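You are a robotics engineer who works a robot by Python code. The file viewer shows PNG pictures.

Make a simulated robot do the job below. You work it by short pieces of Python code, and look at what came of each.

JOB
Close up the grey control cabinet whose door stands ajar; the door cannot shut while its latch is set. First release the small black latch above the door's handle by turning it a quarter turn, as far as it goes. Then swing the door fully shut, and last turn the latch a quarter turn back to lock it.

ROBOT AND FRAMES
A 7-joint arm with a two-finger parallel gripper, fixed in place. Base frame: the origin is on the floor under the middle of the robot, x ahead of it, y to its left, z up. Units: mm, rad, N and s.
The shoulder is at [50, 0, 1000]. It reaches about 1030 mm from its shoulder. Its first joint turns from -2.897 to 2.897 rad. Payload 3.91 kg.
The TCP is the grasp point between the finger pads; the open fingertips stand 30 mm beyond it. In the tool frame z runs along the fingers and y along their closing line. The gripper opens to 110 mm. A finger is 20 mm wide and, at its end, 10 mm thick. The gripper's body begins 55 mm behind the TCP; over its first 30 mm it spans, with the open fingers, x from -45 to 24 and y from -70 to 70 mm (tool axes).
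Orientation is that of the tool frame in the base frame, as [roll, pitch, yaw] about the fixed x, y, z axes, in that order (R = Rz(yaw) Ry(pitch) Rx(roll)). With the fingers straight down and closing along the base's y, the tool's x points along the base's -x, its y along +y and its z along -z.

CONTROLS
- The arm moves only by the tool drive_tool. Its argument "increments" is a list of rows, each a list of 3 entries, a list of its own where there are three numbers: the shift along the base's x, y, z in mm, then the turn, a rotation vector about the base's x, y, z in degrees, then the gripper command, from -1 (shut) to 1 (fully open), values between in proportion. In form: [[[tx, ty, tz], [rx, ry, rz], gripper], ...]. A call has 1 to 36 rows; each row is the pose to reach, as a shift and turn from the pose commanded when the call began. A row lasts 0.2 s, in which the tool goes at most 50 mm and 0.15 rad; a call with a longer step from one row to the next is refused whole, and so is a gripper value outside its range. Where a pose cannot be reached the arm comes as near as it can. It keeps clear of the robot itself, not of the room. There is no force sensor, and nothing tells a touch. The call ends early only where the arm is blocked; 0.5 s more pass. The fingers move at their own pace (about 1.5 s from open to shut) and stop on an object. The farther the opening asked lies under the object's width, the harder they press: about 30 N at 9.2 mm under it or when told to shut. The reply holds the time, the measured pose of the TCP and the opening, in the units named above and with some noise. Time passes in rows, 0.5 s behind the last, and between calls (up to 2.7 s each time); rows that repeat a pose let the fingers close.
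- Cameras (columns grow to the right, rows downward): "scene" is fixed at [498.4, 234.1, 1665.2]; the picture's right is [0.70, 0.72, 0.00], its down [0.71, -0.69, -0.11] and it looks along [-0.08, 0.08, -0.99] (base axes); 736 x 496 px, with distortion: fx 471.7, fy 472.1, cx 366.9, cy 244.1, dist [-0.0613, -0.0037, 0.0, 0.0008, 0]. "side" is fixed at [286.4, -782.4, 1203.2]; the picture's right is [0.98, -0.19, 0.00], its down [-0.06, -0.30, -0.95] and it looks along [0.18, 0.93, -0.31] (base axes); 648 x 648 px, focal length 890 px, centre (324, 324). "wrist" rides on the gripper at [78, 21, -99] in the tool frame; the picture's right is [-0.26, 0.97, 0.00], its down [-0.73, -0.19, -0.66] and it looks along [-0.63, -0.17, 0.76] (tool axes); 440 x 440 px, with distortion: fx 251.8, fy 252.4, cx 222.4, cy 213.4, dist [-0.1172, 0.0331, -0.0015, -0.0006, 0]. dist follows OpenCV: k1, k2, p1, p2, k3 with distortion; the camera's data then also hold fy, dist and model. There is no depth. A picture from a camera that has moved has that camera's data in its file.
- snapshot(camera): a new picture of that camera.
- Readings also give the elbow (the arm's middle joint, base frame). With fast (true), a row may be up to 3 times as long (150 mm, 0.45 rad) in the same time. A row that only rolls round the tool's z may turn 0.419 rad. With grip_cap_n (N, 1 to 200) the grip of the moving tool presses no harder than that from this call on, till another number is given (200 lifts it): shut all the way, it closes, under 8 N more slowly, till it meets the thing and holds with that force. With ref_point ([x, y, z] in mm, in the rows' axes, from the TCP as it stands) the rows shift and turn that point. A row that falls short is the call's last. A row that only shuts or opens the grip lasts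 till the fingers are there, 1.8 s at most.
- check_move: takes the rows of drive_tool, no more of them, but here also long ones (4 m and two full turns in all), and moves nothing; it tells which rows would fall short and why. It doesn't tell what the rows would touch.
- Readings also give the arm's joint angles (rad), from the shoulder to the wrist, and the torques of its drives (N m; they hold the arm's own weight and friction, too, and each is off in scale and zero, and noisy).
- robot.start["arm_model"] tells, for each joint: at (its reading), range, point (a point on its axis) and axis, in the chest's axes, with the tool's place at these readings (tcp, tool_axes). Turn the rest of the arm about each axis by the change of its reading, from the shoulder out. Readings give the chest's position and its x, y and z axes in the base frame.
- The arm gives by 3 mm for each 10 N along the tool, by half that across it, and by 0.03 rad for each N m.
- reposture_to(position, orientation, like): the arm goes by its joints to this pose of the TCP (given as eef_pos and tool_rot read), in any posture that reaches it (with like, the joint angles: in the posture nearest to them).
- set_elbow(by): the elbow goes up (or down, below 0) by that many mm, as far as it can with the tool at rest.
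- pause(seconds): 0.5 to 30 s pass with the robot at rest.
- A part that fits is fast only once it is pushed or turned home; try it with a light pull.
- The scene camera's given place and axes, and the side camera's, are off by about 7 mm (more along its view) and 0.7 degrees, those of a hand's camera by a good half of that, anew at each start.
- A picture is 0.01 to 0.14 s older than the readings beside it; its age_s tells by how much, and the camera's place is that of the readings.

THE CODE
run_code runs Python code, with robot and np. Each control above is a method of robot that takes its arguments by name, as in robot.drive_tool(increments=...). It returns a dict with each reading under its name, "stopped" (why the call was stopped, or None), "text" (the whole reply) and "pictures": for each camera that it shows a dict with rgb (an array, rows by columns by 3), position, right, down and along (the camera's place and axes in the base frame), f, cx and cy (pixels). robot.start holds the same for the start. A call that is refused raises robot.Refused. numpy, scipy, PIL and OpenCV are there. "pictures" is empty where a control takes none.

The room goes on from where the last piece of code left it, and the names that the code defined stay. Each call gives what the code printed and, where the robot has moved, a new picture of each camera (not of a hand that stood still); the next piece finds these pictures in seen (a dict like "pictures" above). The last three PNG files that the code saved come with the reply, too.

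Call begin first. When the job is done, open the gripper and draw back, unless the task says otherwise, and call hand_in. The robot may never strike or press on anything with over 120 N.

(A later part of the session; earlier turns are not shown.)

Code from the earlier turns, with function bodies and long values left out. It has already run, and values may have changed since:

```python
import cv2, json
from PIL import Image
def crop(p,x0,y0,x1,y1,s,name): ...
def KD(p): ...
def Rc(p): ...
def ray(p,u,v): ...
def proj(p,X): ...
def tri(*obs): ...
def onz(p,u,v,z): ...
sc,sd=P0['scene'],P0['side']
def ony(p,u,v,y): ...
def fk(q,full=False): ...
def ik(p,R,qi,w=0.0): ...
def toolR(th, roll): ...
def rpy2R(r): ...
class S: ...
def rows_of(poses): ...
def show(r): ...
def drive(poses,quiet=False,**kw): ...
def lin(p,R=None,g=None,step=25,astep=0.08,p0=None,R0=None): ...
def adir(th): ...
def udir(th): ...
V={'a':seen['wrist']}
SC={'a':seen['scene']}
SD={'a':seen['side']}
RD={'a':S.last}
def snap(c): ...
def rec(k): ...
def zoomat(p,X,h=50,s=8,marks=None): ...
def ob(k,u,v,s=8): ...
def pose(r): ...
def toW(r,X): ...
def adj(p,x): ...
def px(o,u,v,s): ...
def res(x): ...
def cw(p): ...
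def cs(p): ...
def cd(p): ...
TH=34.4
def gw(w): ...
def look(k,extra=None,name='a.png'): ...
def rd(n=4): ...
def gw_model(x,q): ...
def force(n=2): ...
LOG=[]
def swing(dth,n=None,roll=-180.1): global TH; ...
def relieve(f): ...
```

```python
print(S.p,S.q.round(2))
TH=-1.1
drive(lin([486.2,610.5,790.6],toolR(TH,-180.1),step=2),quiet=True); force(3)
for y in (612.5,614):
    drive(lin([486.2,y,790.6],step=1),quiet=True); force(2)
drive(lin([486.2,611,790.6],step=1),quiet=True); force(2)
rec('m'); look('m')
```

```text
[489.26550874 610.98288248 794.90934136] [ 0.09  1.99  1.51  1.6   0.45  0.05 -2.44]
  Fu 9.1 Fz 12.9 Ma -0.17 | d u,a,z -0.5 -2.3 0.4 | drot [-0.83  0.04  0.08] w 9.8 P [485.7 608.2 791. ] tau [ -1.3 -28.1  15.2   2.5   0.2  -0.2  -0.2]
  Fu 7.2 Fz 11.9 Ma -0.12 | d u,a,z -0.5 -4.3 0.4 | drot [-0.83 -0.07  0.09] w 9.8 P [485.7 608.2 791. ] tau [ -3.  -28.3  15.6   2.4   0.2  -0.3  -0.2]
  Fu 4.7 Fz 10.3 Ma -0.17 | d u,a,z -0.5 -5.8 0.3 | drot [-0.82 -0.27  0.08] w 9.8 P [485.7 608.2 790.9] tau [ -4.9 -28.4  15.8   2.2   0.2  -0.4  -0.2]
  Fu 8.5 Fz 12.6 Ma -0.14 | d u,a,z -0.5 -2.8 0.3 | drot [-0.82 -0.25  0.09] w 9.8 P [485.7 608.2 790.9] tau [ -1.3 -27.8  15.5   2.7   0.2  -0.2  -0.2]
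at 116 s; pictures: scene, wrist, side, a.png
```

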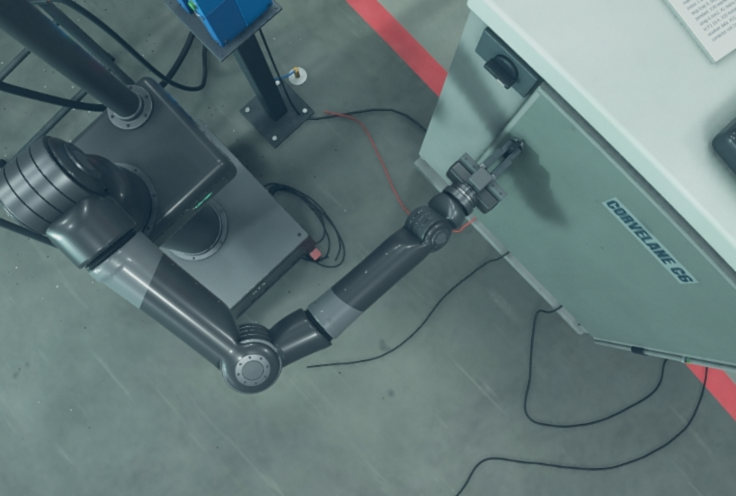

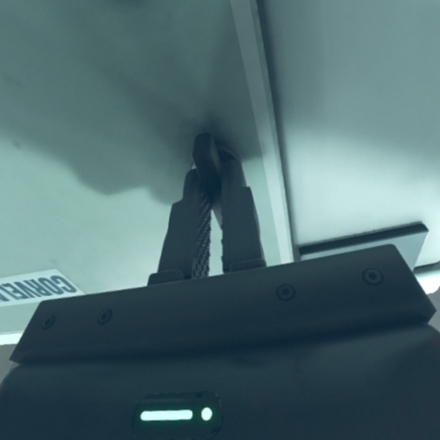

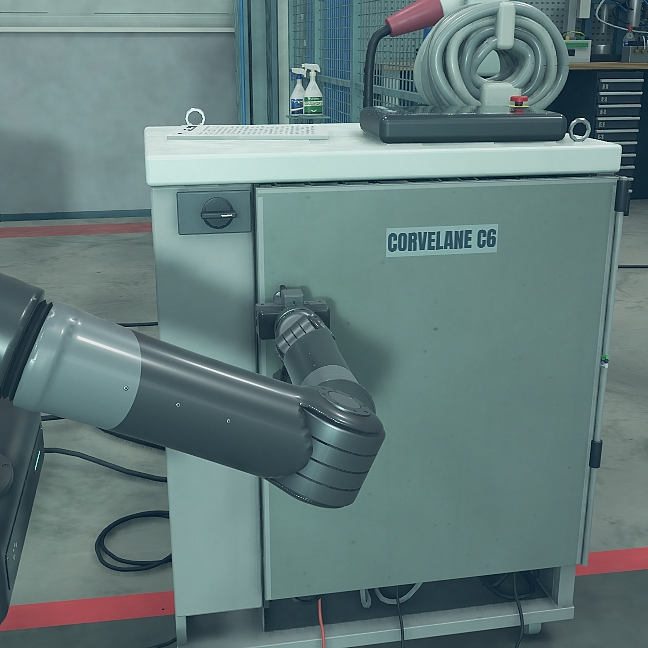

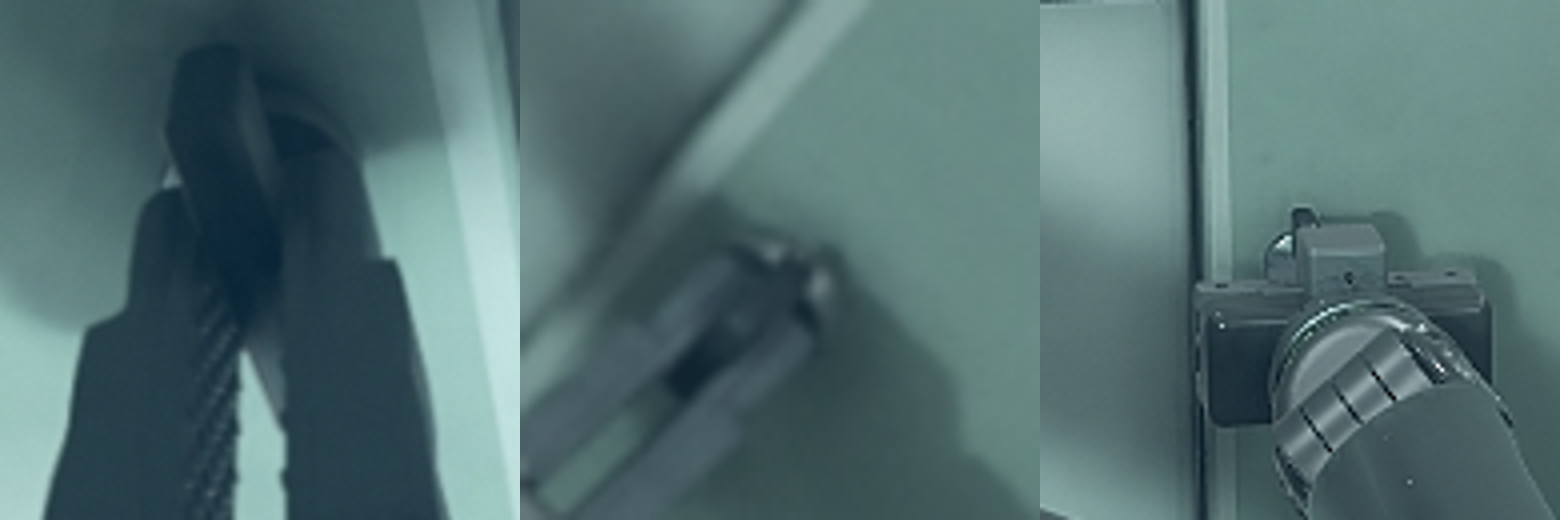

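```python
Gc=np.array([486.0,610.5,790.7])
print(robot.check_move(increments=rows_of(lin(Gc,toolR(TH,-90),astep=0.06)))['text'])
for a in (-175,-165,-150,-135,-120,-110,-100,-95,-92,-90,-89,-88):
    print(a); r=drive(lin(Gc,toolR(TH,a),astep=0.05),quiet=True); t,_,w=rd(2)
    if r['stopped'] or t[6]>0.2 or w>10.2: break
A_end=a
rec('n'); look('n'); show(RD['n'])
```

```text
every row is in reach
-175
   avg tau [ -1.31 -28.27  15.48   3.78   0.22   0.1   -0.19] dpos [-0.2 -2.2  0.3] drot [-0.91  0.01 -0.14] w 9.8
-165
   avg tau [ -1.3  -28.02  15.57   3.9    0.2    0.21  -0.19] dpos [-0.2 -2.1  0.2] drot [-0.87  0.11  0.11] w 9.9
-150
   avg tau [ -1.48 -28.68  15.62   4.22   0.26   0.3   -0.16] dpos [ 0.  -2.   0.1] drot [-0.72  0.09  0.15] w 9.8
-135
   avg tau [ -1.82 -30.02  14.72   4.12   0.4    0.38  -0.06] dpos [ 0.3 -2.4 -0.4] drot [-0.54  0.27 -0.03] w 9.8
-120
   avg tau [ -2.88 -30.08  16.23   6.88   0.12   0.75  -0.2 ] dpos [ 0.3 -2.2 -0.5] drot [-0.39  0.06 -0.17] w 9.8
-110
   avg tau [ -2.68 -32.17  16.02   7.25   0.24   1.52   0.06] dpos [ 0.5 -2.  -0.6] drot [-0.14  0.25 -0.05] w 9.8
-100
   avg tau [-2.640e+00 -3.036e+01  1.660e+01  6.340e+00  6.000e-02  1.440e+00
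 -2.000e-02] dpos [ 0.4 -1.9 -0.7] drot [-0.14  0.2   0.26] w 9.8
-95
   avg tau [ -2.74 -30.67  17.4    6.3    0.18   1.3   -0.14] dpos [ 1.  -0.3 -0.3] drot [-0.    0.15 -0.16] w 9.8
-92
   avg tau [ -0.16 -31.34  18.5    4.68   0.28   1.12  -0.18] dpos [ 1.1 -0.2 -0.3] drot [0.17 0.26 0.05] w 9.9
-90
   avg tau [ -1.93 -32.16  17.64   5.97   0.24   1.69   0.08] dpos [ 1.  -0.2 -0.4] drot [ 0.07  0.15 -0.  ] w 9.8
-89
   avg tau [  0.36 -30.19  18.84   4.39   0.62   1.48   0.11] dpos [ 1.1 -0.1 -0.3] drot [ 0.07  0.21 -0.89] w 9.8
-88
   avg tau [ -1.4  -29.9   18.14   5.14   0.78   1.37   0.32] dpos [ 1.1 -0.  -0.4] drot [ 0.13  0.32 -1.03] w 10.0
t 138.1 pos [487.1, 610.4, 790.3] dpos [ 1.1 -0.1 -0.4] drot(tool,deg) [ 0.14  0.38 -1.14] w 10.0 stopped None
   q [0.077, 1.922, 1.436, 1.597, 1.279, 0.117, -1.621] tau [-1.68, -30.94, 17.47, 5.19, 1.02, 1.42, 0.46] elbow [445.9, 9.2, 854.1]
at 140 s; pictures: scene, wrist, side, a.png
```

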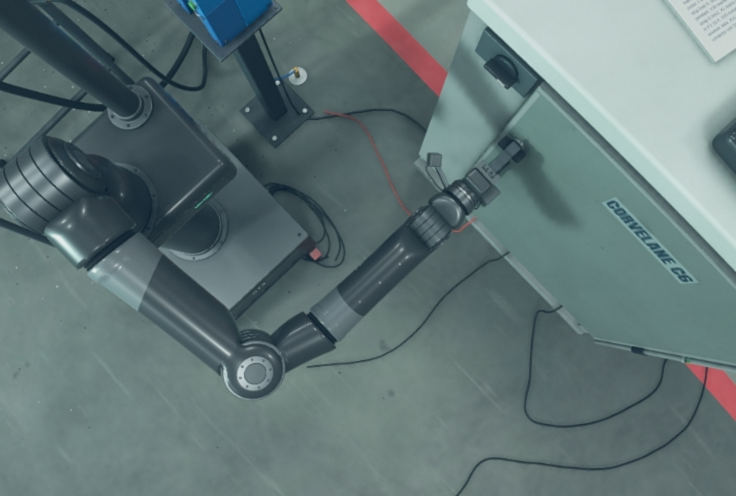

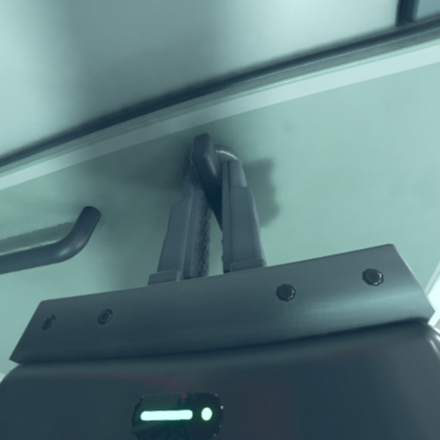

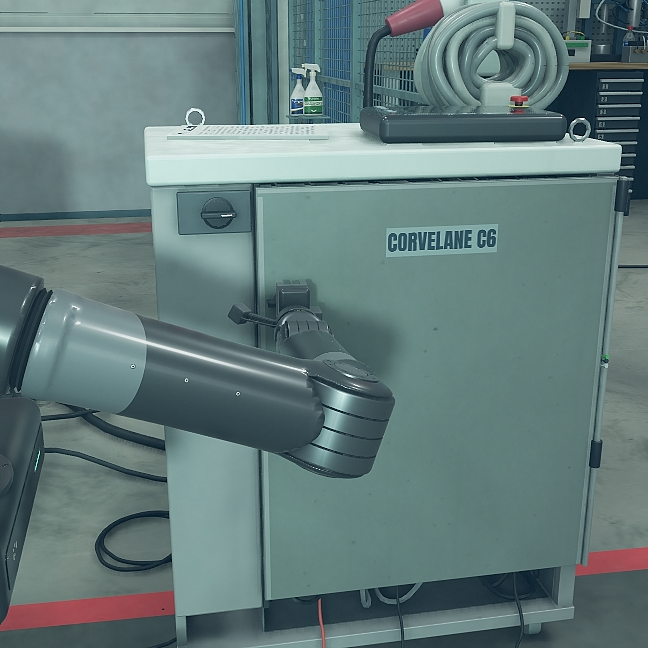

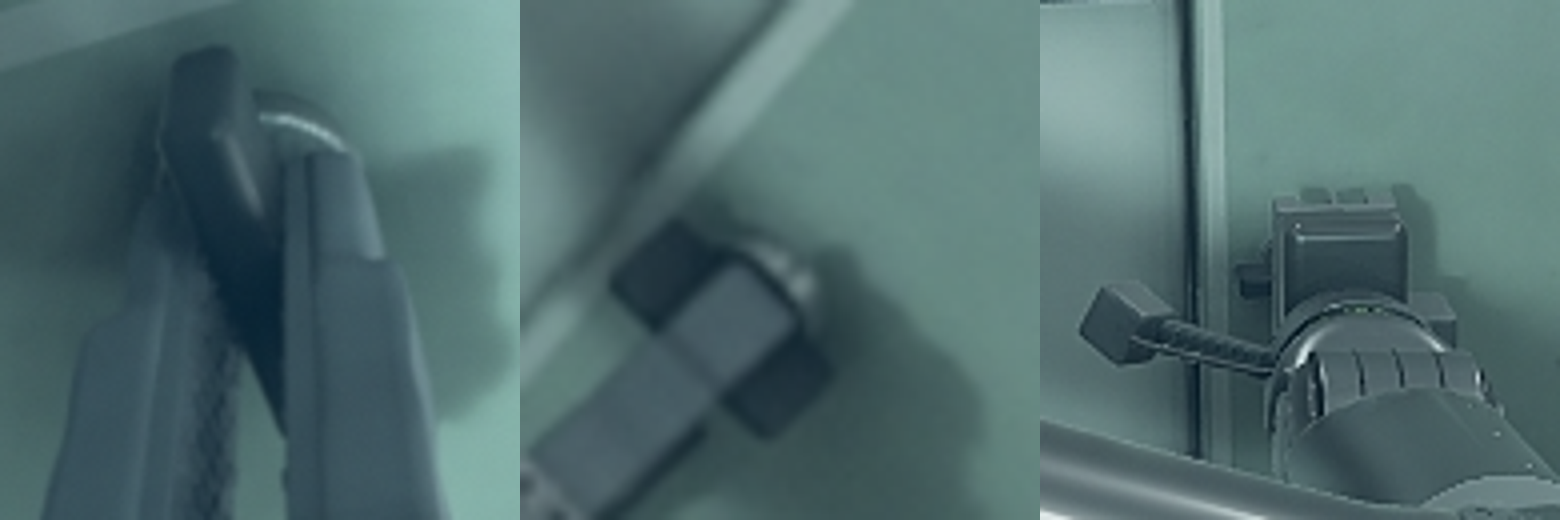

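```python
def shift(a,b,box):
    x0,y0,x1,y1=box
    g=lambda p:cv2.cvtColor(p['rgb'],cv2.COLOR_RGB2GRAY)[y0:y1,x0:x1].astype(np.float32)
    W=np.eye(2,3,dtype=np.float32); cc,W=cv2.findTransformECC(g(a),g(b),W,cv2.MOTION_TRANSLATION,(3,100,1e-6),None,3); return W[:,2].round(2),round(cc,3)
lab=(598,195,660,255)
for k in 'kmn': print('label l ->',k,shift(SC['l'],SC[k],lab))
drive(lin([486.6,610.2,790.4],toolR(TH,-89.6)),quiet=True); rd(2)
drive([(S.p,S.R,gw(40))]*4)
drive(lin(S.p-adir(TH)*60,step=8)); rec('o')
print('label l -> o',shift(SC['l'],SC['o'],lab))
look('o')
```

```text
label l -> k (array([-1.71,  1.72], dtype=float32), 0.979)
label l -> m (array([0.  , 0.01], dtype=float32), 0.999)
label l -> n (array([0.01, 0.01], dtype=float32), 0.999)
   avg tau [ -0.11 -28.43  15.73   4.13   0.5    1.21   0.24] dpos [ 0.5  0.5 -0.1] drot [ 0.01 -0.08 -0.23] w 10.25
t 142.7 pos [487.4, 609.9, 787.7] dpos [ 0.8 -0.3 -2.7] drot(tool,deg) [ 0.01 -0.14 -0.17] w 40.0 stopped None
   q [0.077, 1.944, 1.459, 1.595, 1.276, 0.094, -1.651] tau [-0.33, -28.29, 15.03, 5.46, 0.09, 0.9, -0.17] elbow [440.1, 7.7, 842.7]
t 144.7 pos [486.5, 550.7, 789.7] dpos [ 1.1  0.5 -0.7] drot(tool,deg) [-0.05 -0.19 -0.17] w 40.0 stopped None
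   q [0.229, 1.929, 1.398, 1.731, 1.248, 0.103, -1.628] tau [-1.06, -25.9, 14.93, 5.55, -0.01, 0.79, -0.21] elbow [439.5, -52.1, 847.5]
label l -> o (array([0.01, 0.  ], dtype=float32), 0.999)
at 145 s; pictures: scene, wrist, side, a.png
```

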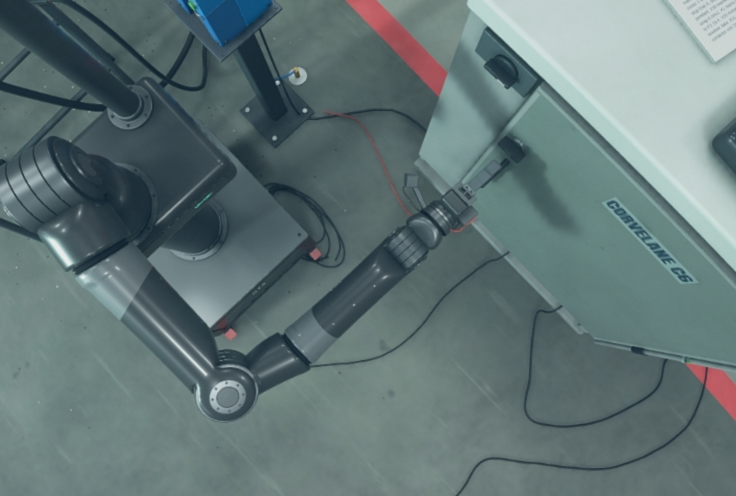

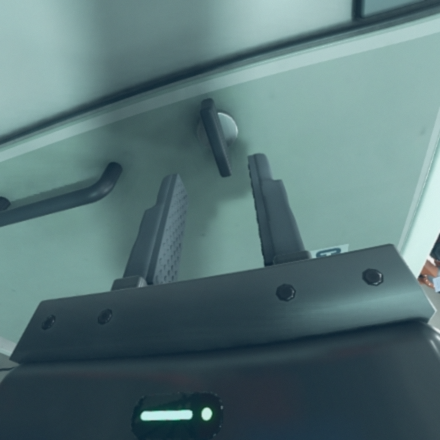

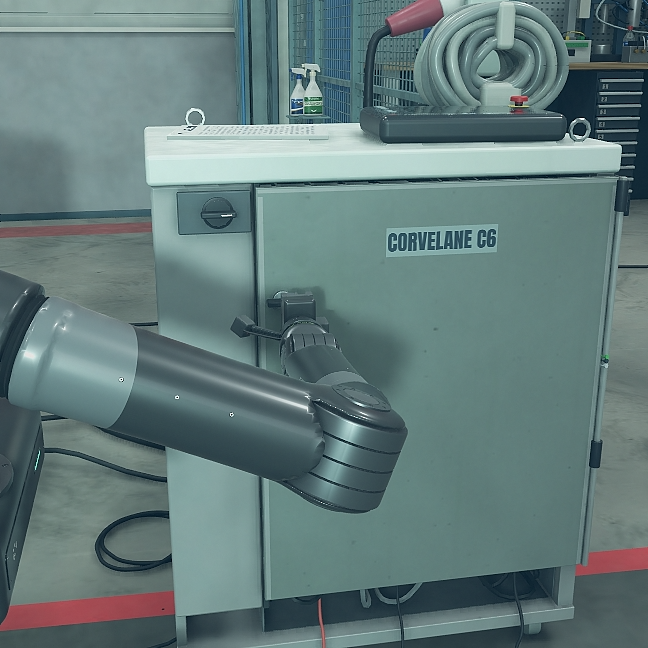

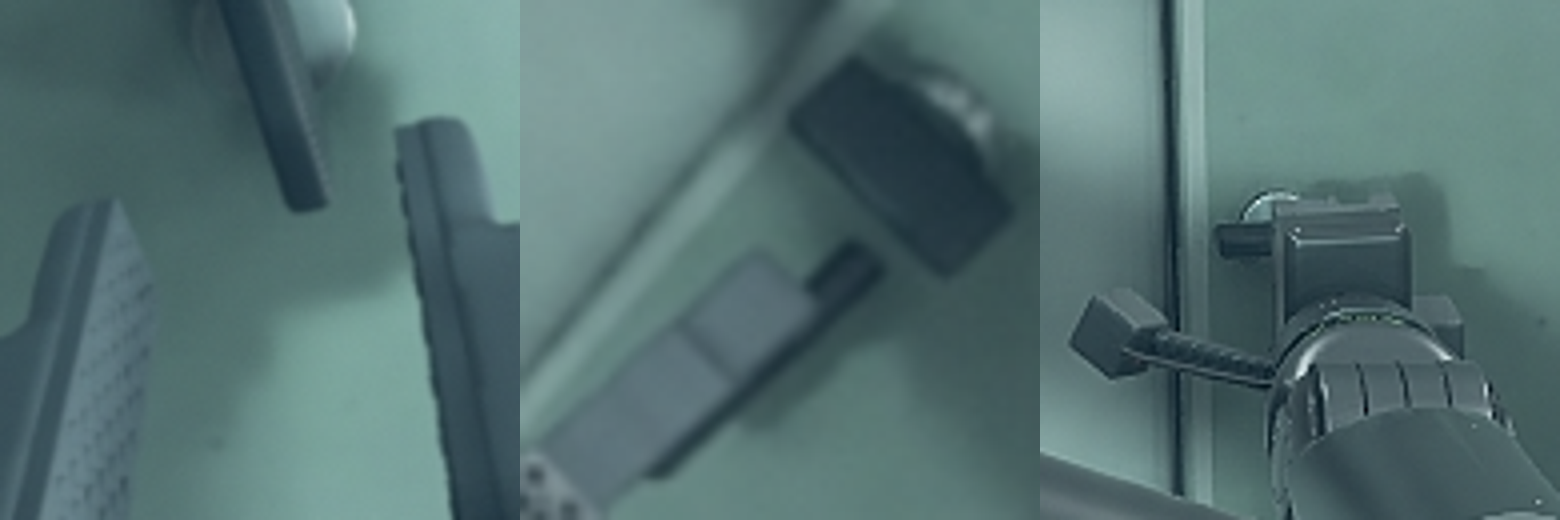

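```python
ps=lin([530,400,790],toolR(12,-90),g=1.0,step=20)
print(robot.check_move(increments=rows_of(ps))['text'])
drive(ps); robot.pause(seconds=3); rec('p')
print('label l -> p',shift(SC['l'],SC['p'],lab))
print('main switch start -> p',shift(sc,SC['p'],(472,25,530,85)),shift(sd,SD['p'],(172,185,248,240)))
print('things on the roof',shift(sd,SD['p'],(360,20,600,145)))
crop(SD['p'],140,160,440,400,4,'a.png'); crop(SC['p'],440,0,700,280,4,'b.png'); crop(V['p'],100,0,360,220,4,'c.png')
```

```text
every row is in reach
t 147.3 pos [530.0, 400.1, 790.2] dpos [0.  0.1 0.2] drot(tool,deg) [-0.28 -0.16  0.34] w 109.7 stopped None
   q [0.333, 1.461, 0.951, 1.712, 0.925, 0.754, -1.031] tau [-0.29, -30.09, 13.93, -0.27, 0.63, 0.74, -0.15] elbow [458.9, -108.4, 1025.0]
Traceback (most recent call last):
  File "code26", line 5, in <module>
    print('label l -> p',shift(SC['l'],SC['p'],lab))
                         ~~~~~^^^^^^^^^^^^^^^^^^^^^
  File "code25", line 5, in shift
    W=np.eye(2,3,dtype=np.float32); cc,W=cv2.findTransformECC(g(a),g(b),W,cv2.MOTION_TRANSLATION,(3,100,1e-6),None,3); return W[:,2].round(2),round(cc,3)
                                         ~~~~~~~~~~~~~~~~~~~~^^^^^^^^^^^^^^^^^^^^^^^^^^^^^^^^^^^^^^^^^^^^^^^^^^^^^^^^
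cv2.error: OpenCV(4.12.0) /io/opencv/modules/video/src/ecc.cpp:589: error: (-7:Iterations do not converge) The algorithm stopped before its convergence. The correlation is going to be minimized. Images may be uncorrelated or non-overlapped in function 'findTransformECC'
at 151 s; pictures: scene, wrist, side
```

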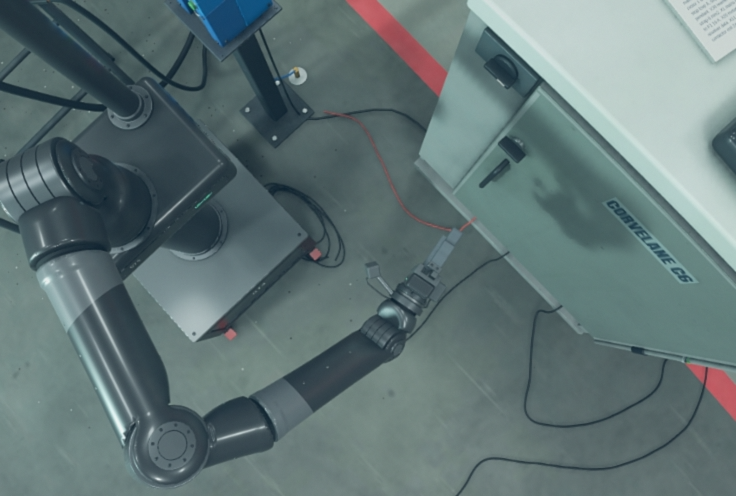

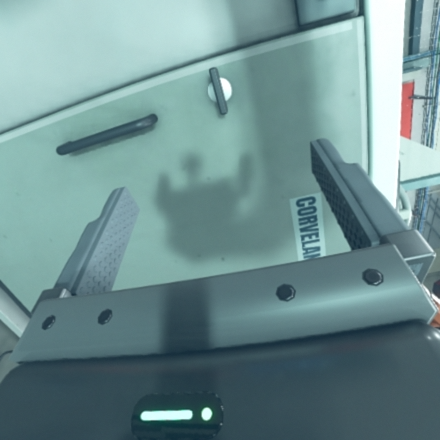

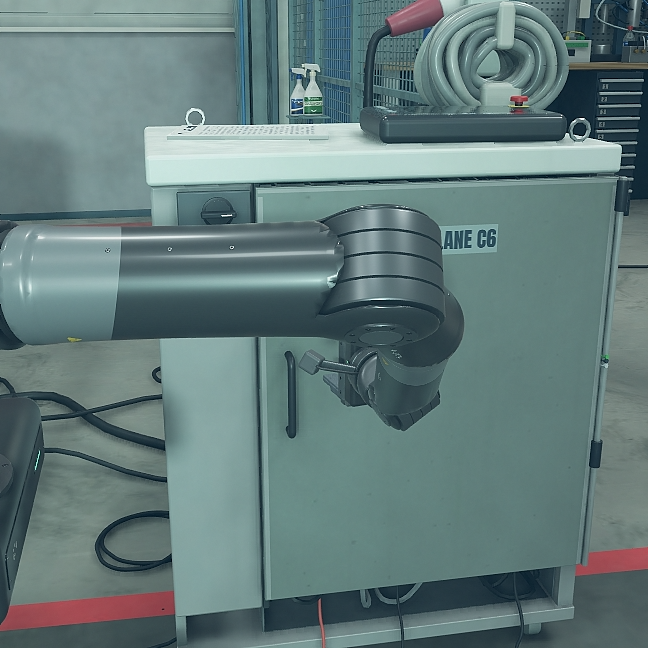

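```python
for nm,a,b,box in [('label',SC['l'],SC['p'],(650,245,700,298)),('switch',sc,SC['p'],(472,25,530,70)),('roof things',sd,SD['p'],(360,20,600,145))]:
    try: print(nm,shift(a,b,box))
    except Exception as e: print(nm,'no match')
Lc=np.array([486.5,619.2,790.6]); m=np.array([Lc-udir(-1)*26,Lc+udir(-1)*26])
a,_=zoomat(cw(V['o']),Lc,55,8,marks=m); Image.fromarray(a).save('a.png')
crop(SC['p'],440,0,700,280,4,'b.png')
```

```text
label (array([-0.  ,  0.01], dtype=float32), 0.999)
switch (array([-0.26, -0.01], dtype=float32), 0.956)
roof things (array([ 0., -0.], dtype=float32), 1.0)
at 151 s; pictures: a.png, b.png
```

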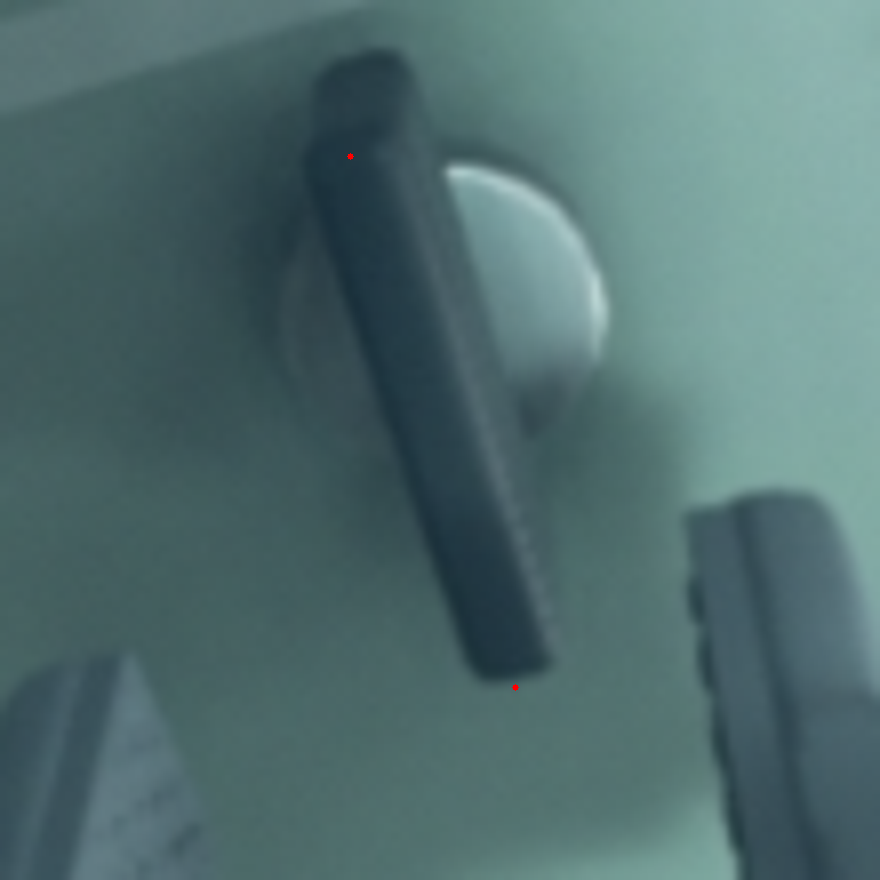

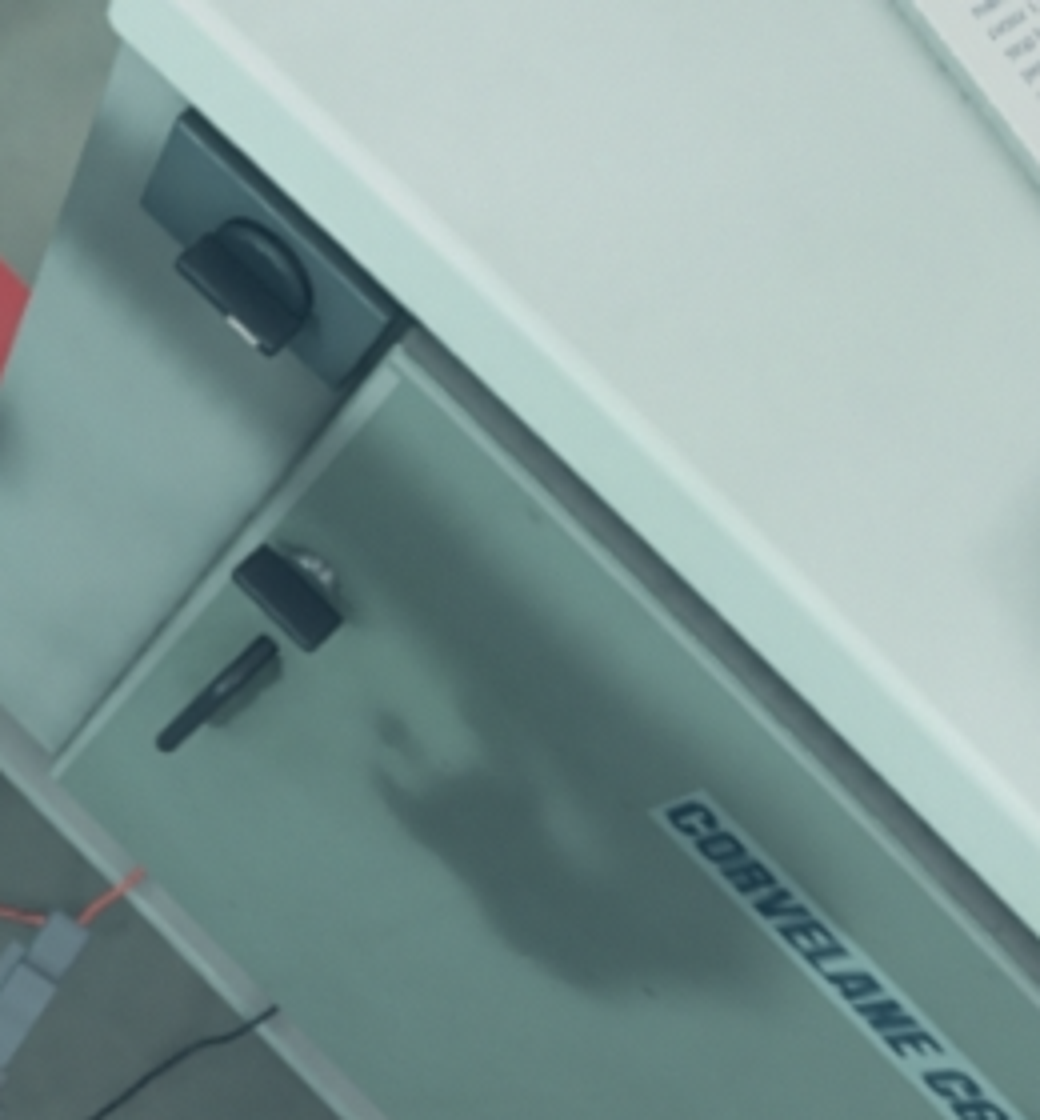

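Request:
hand_in()

```text
Handed in.
```

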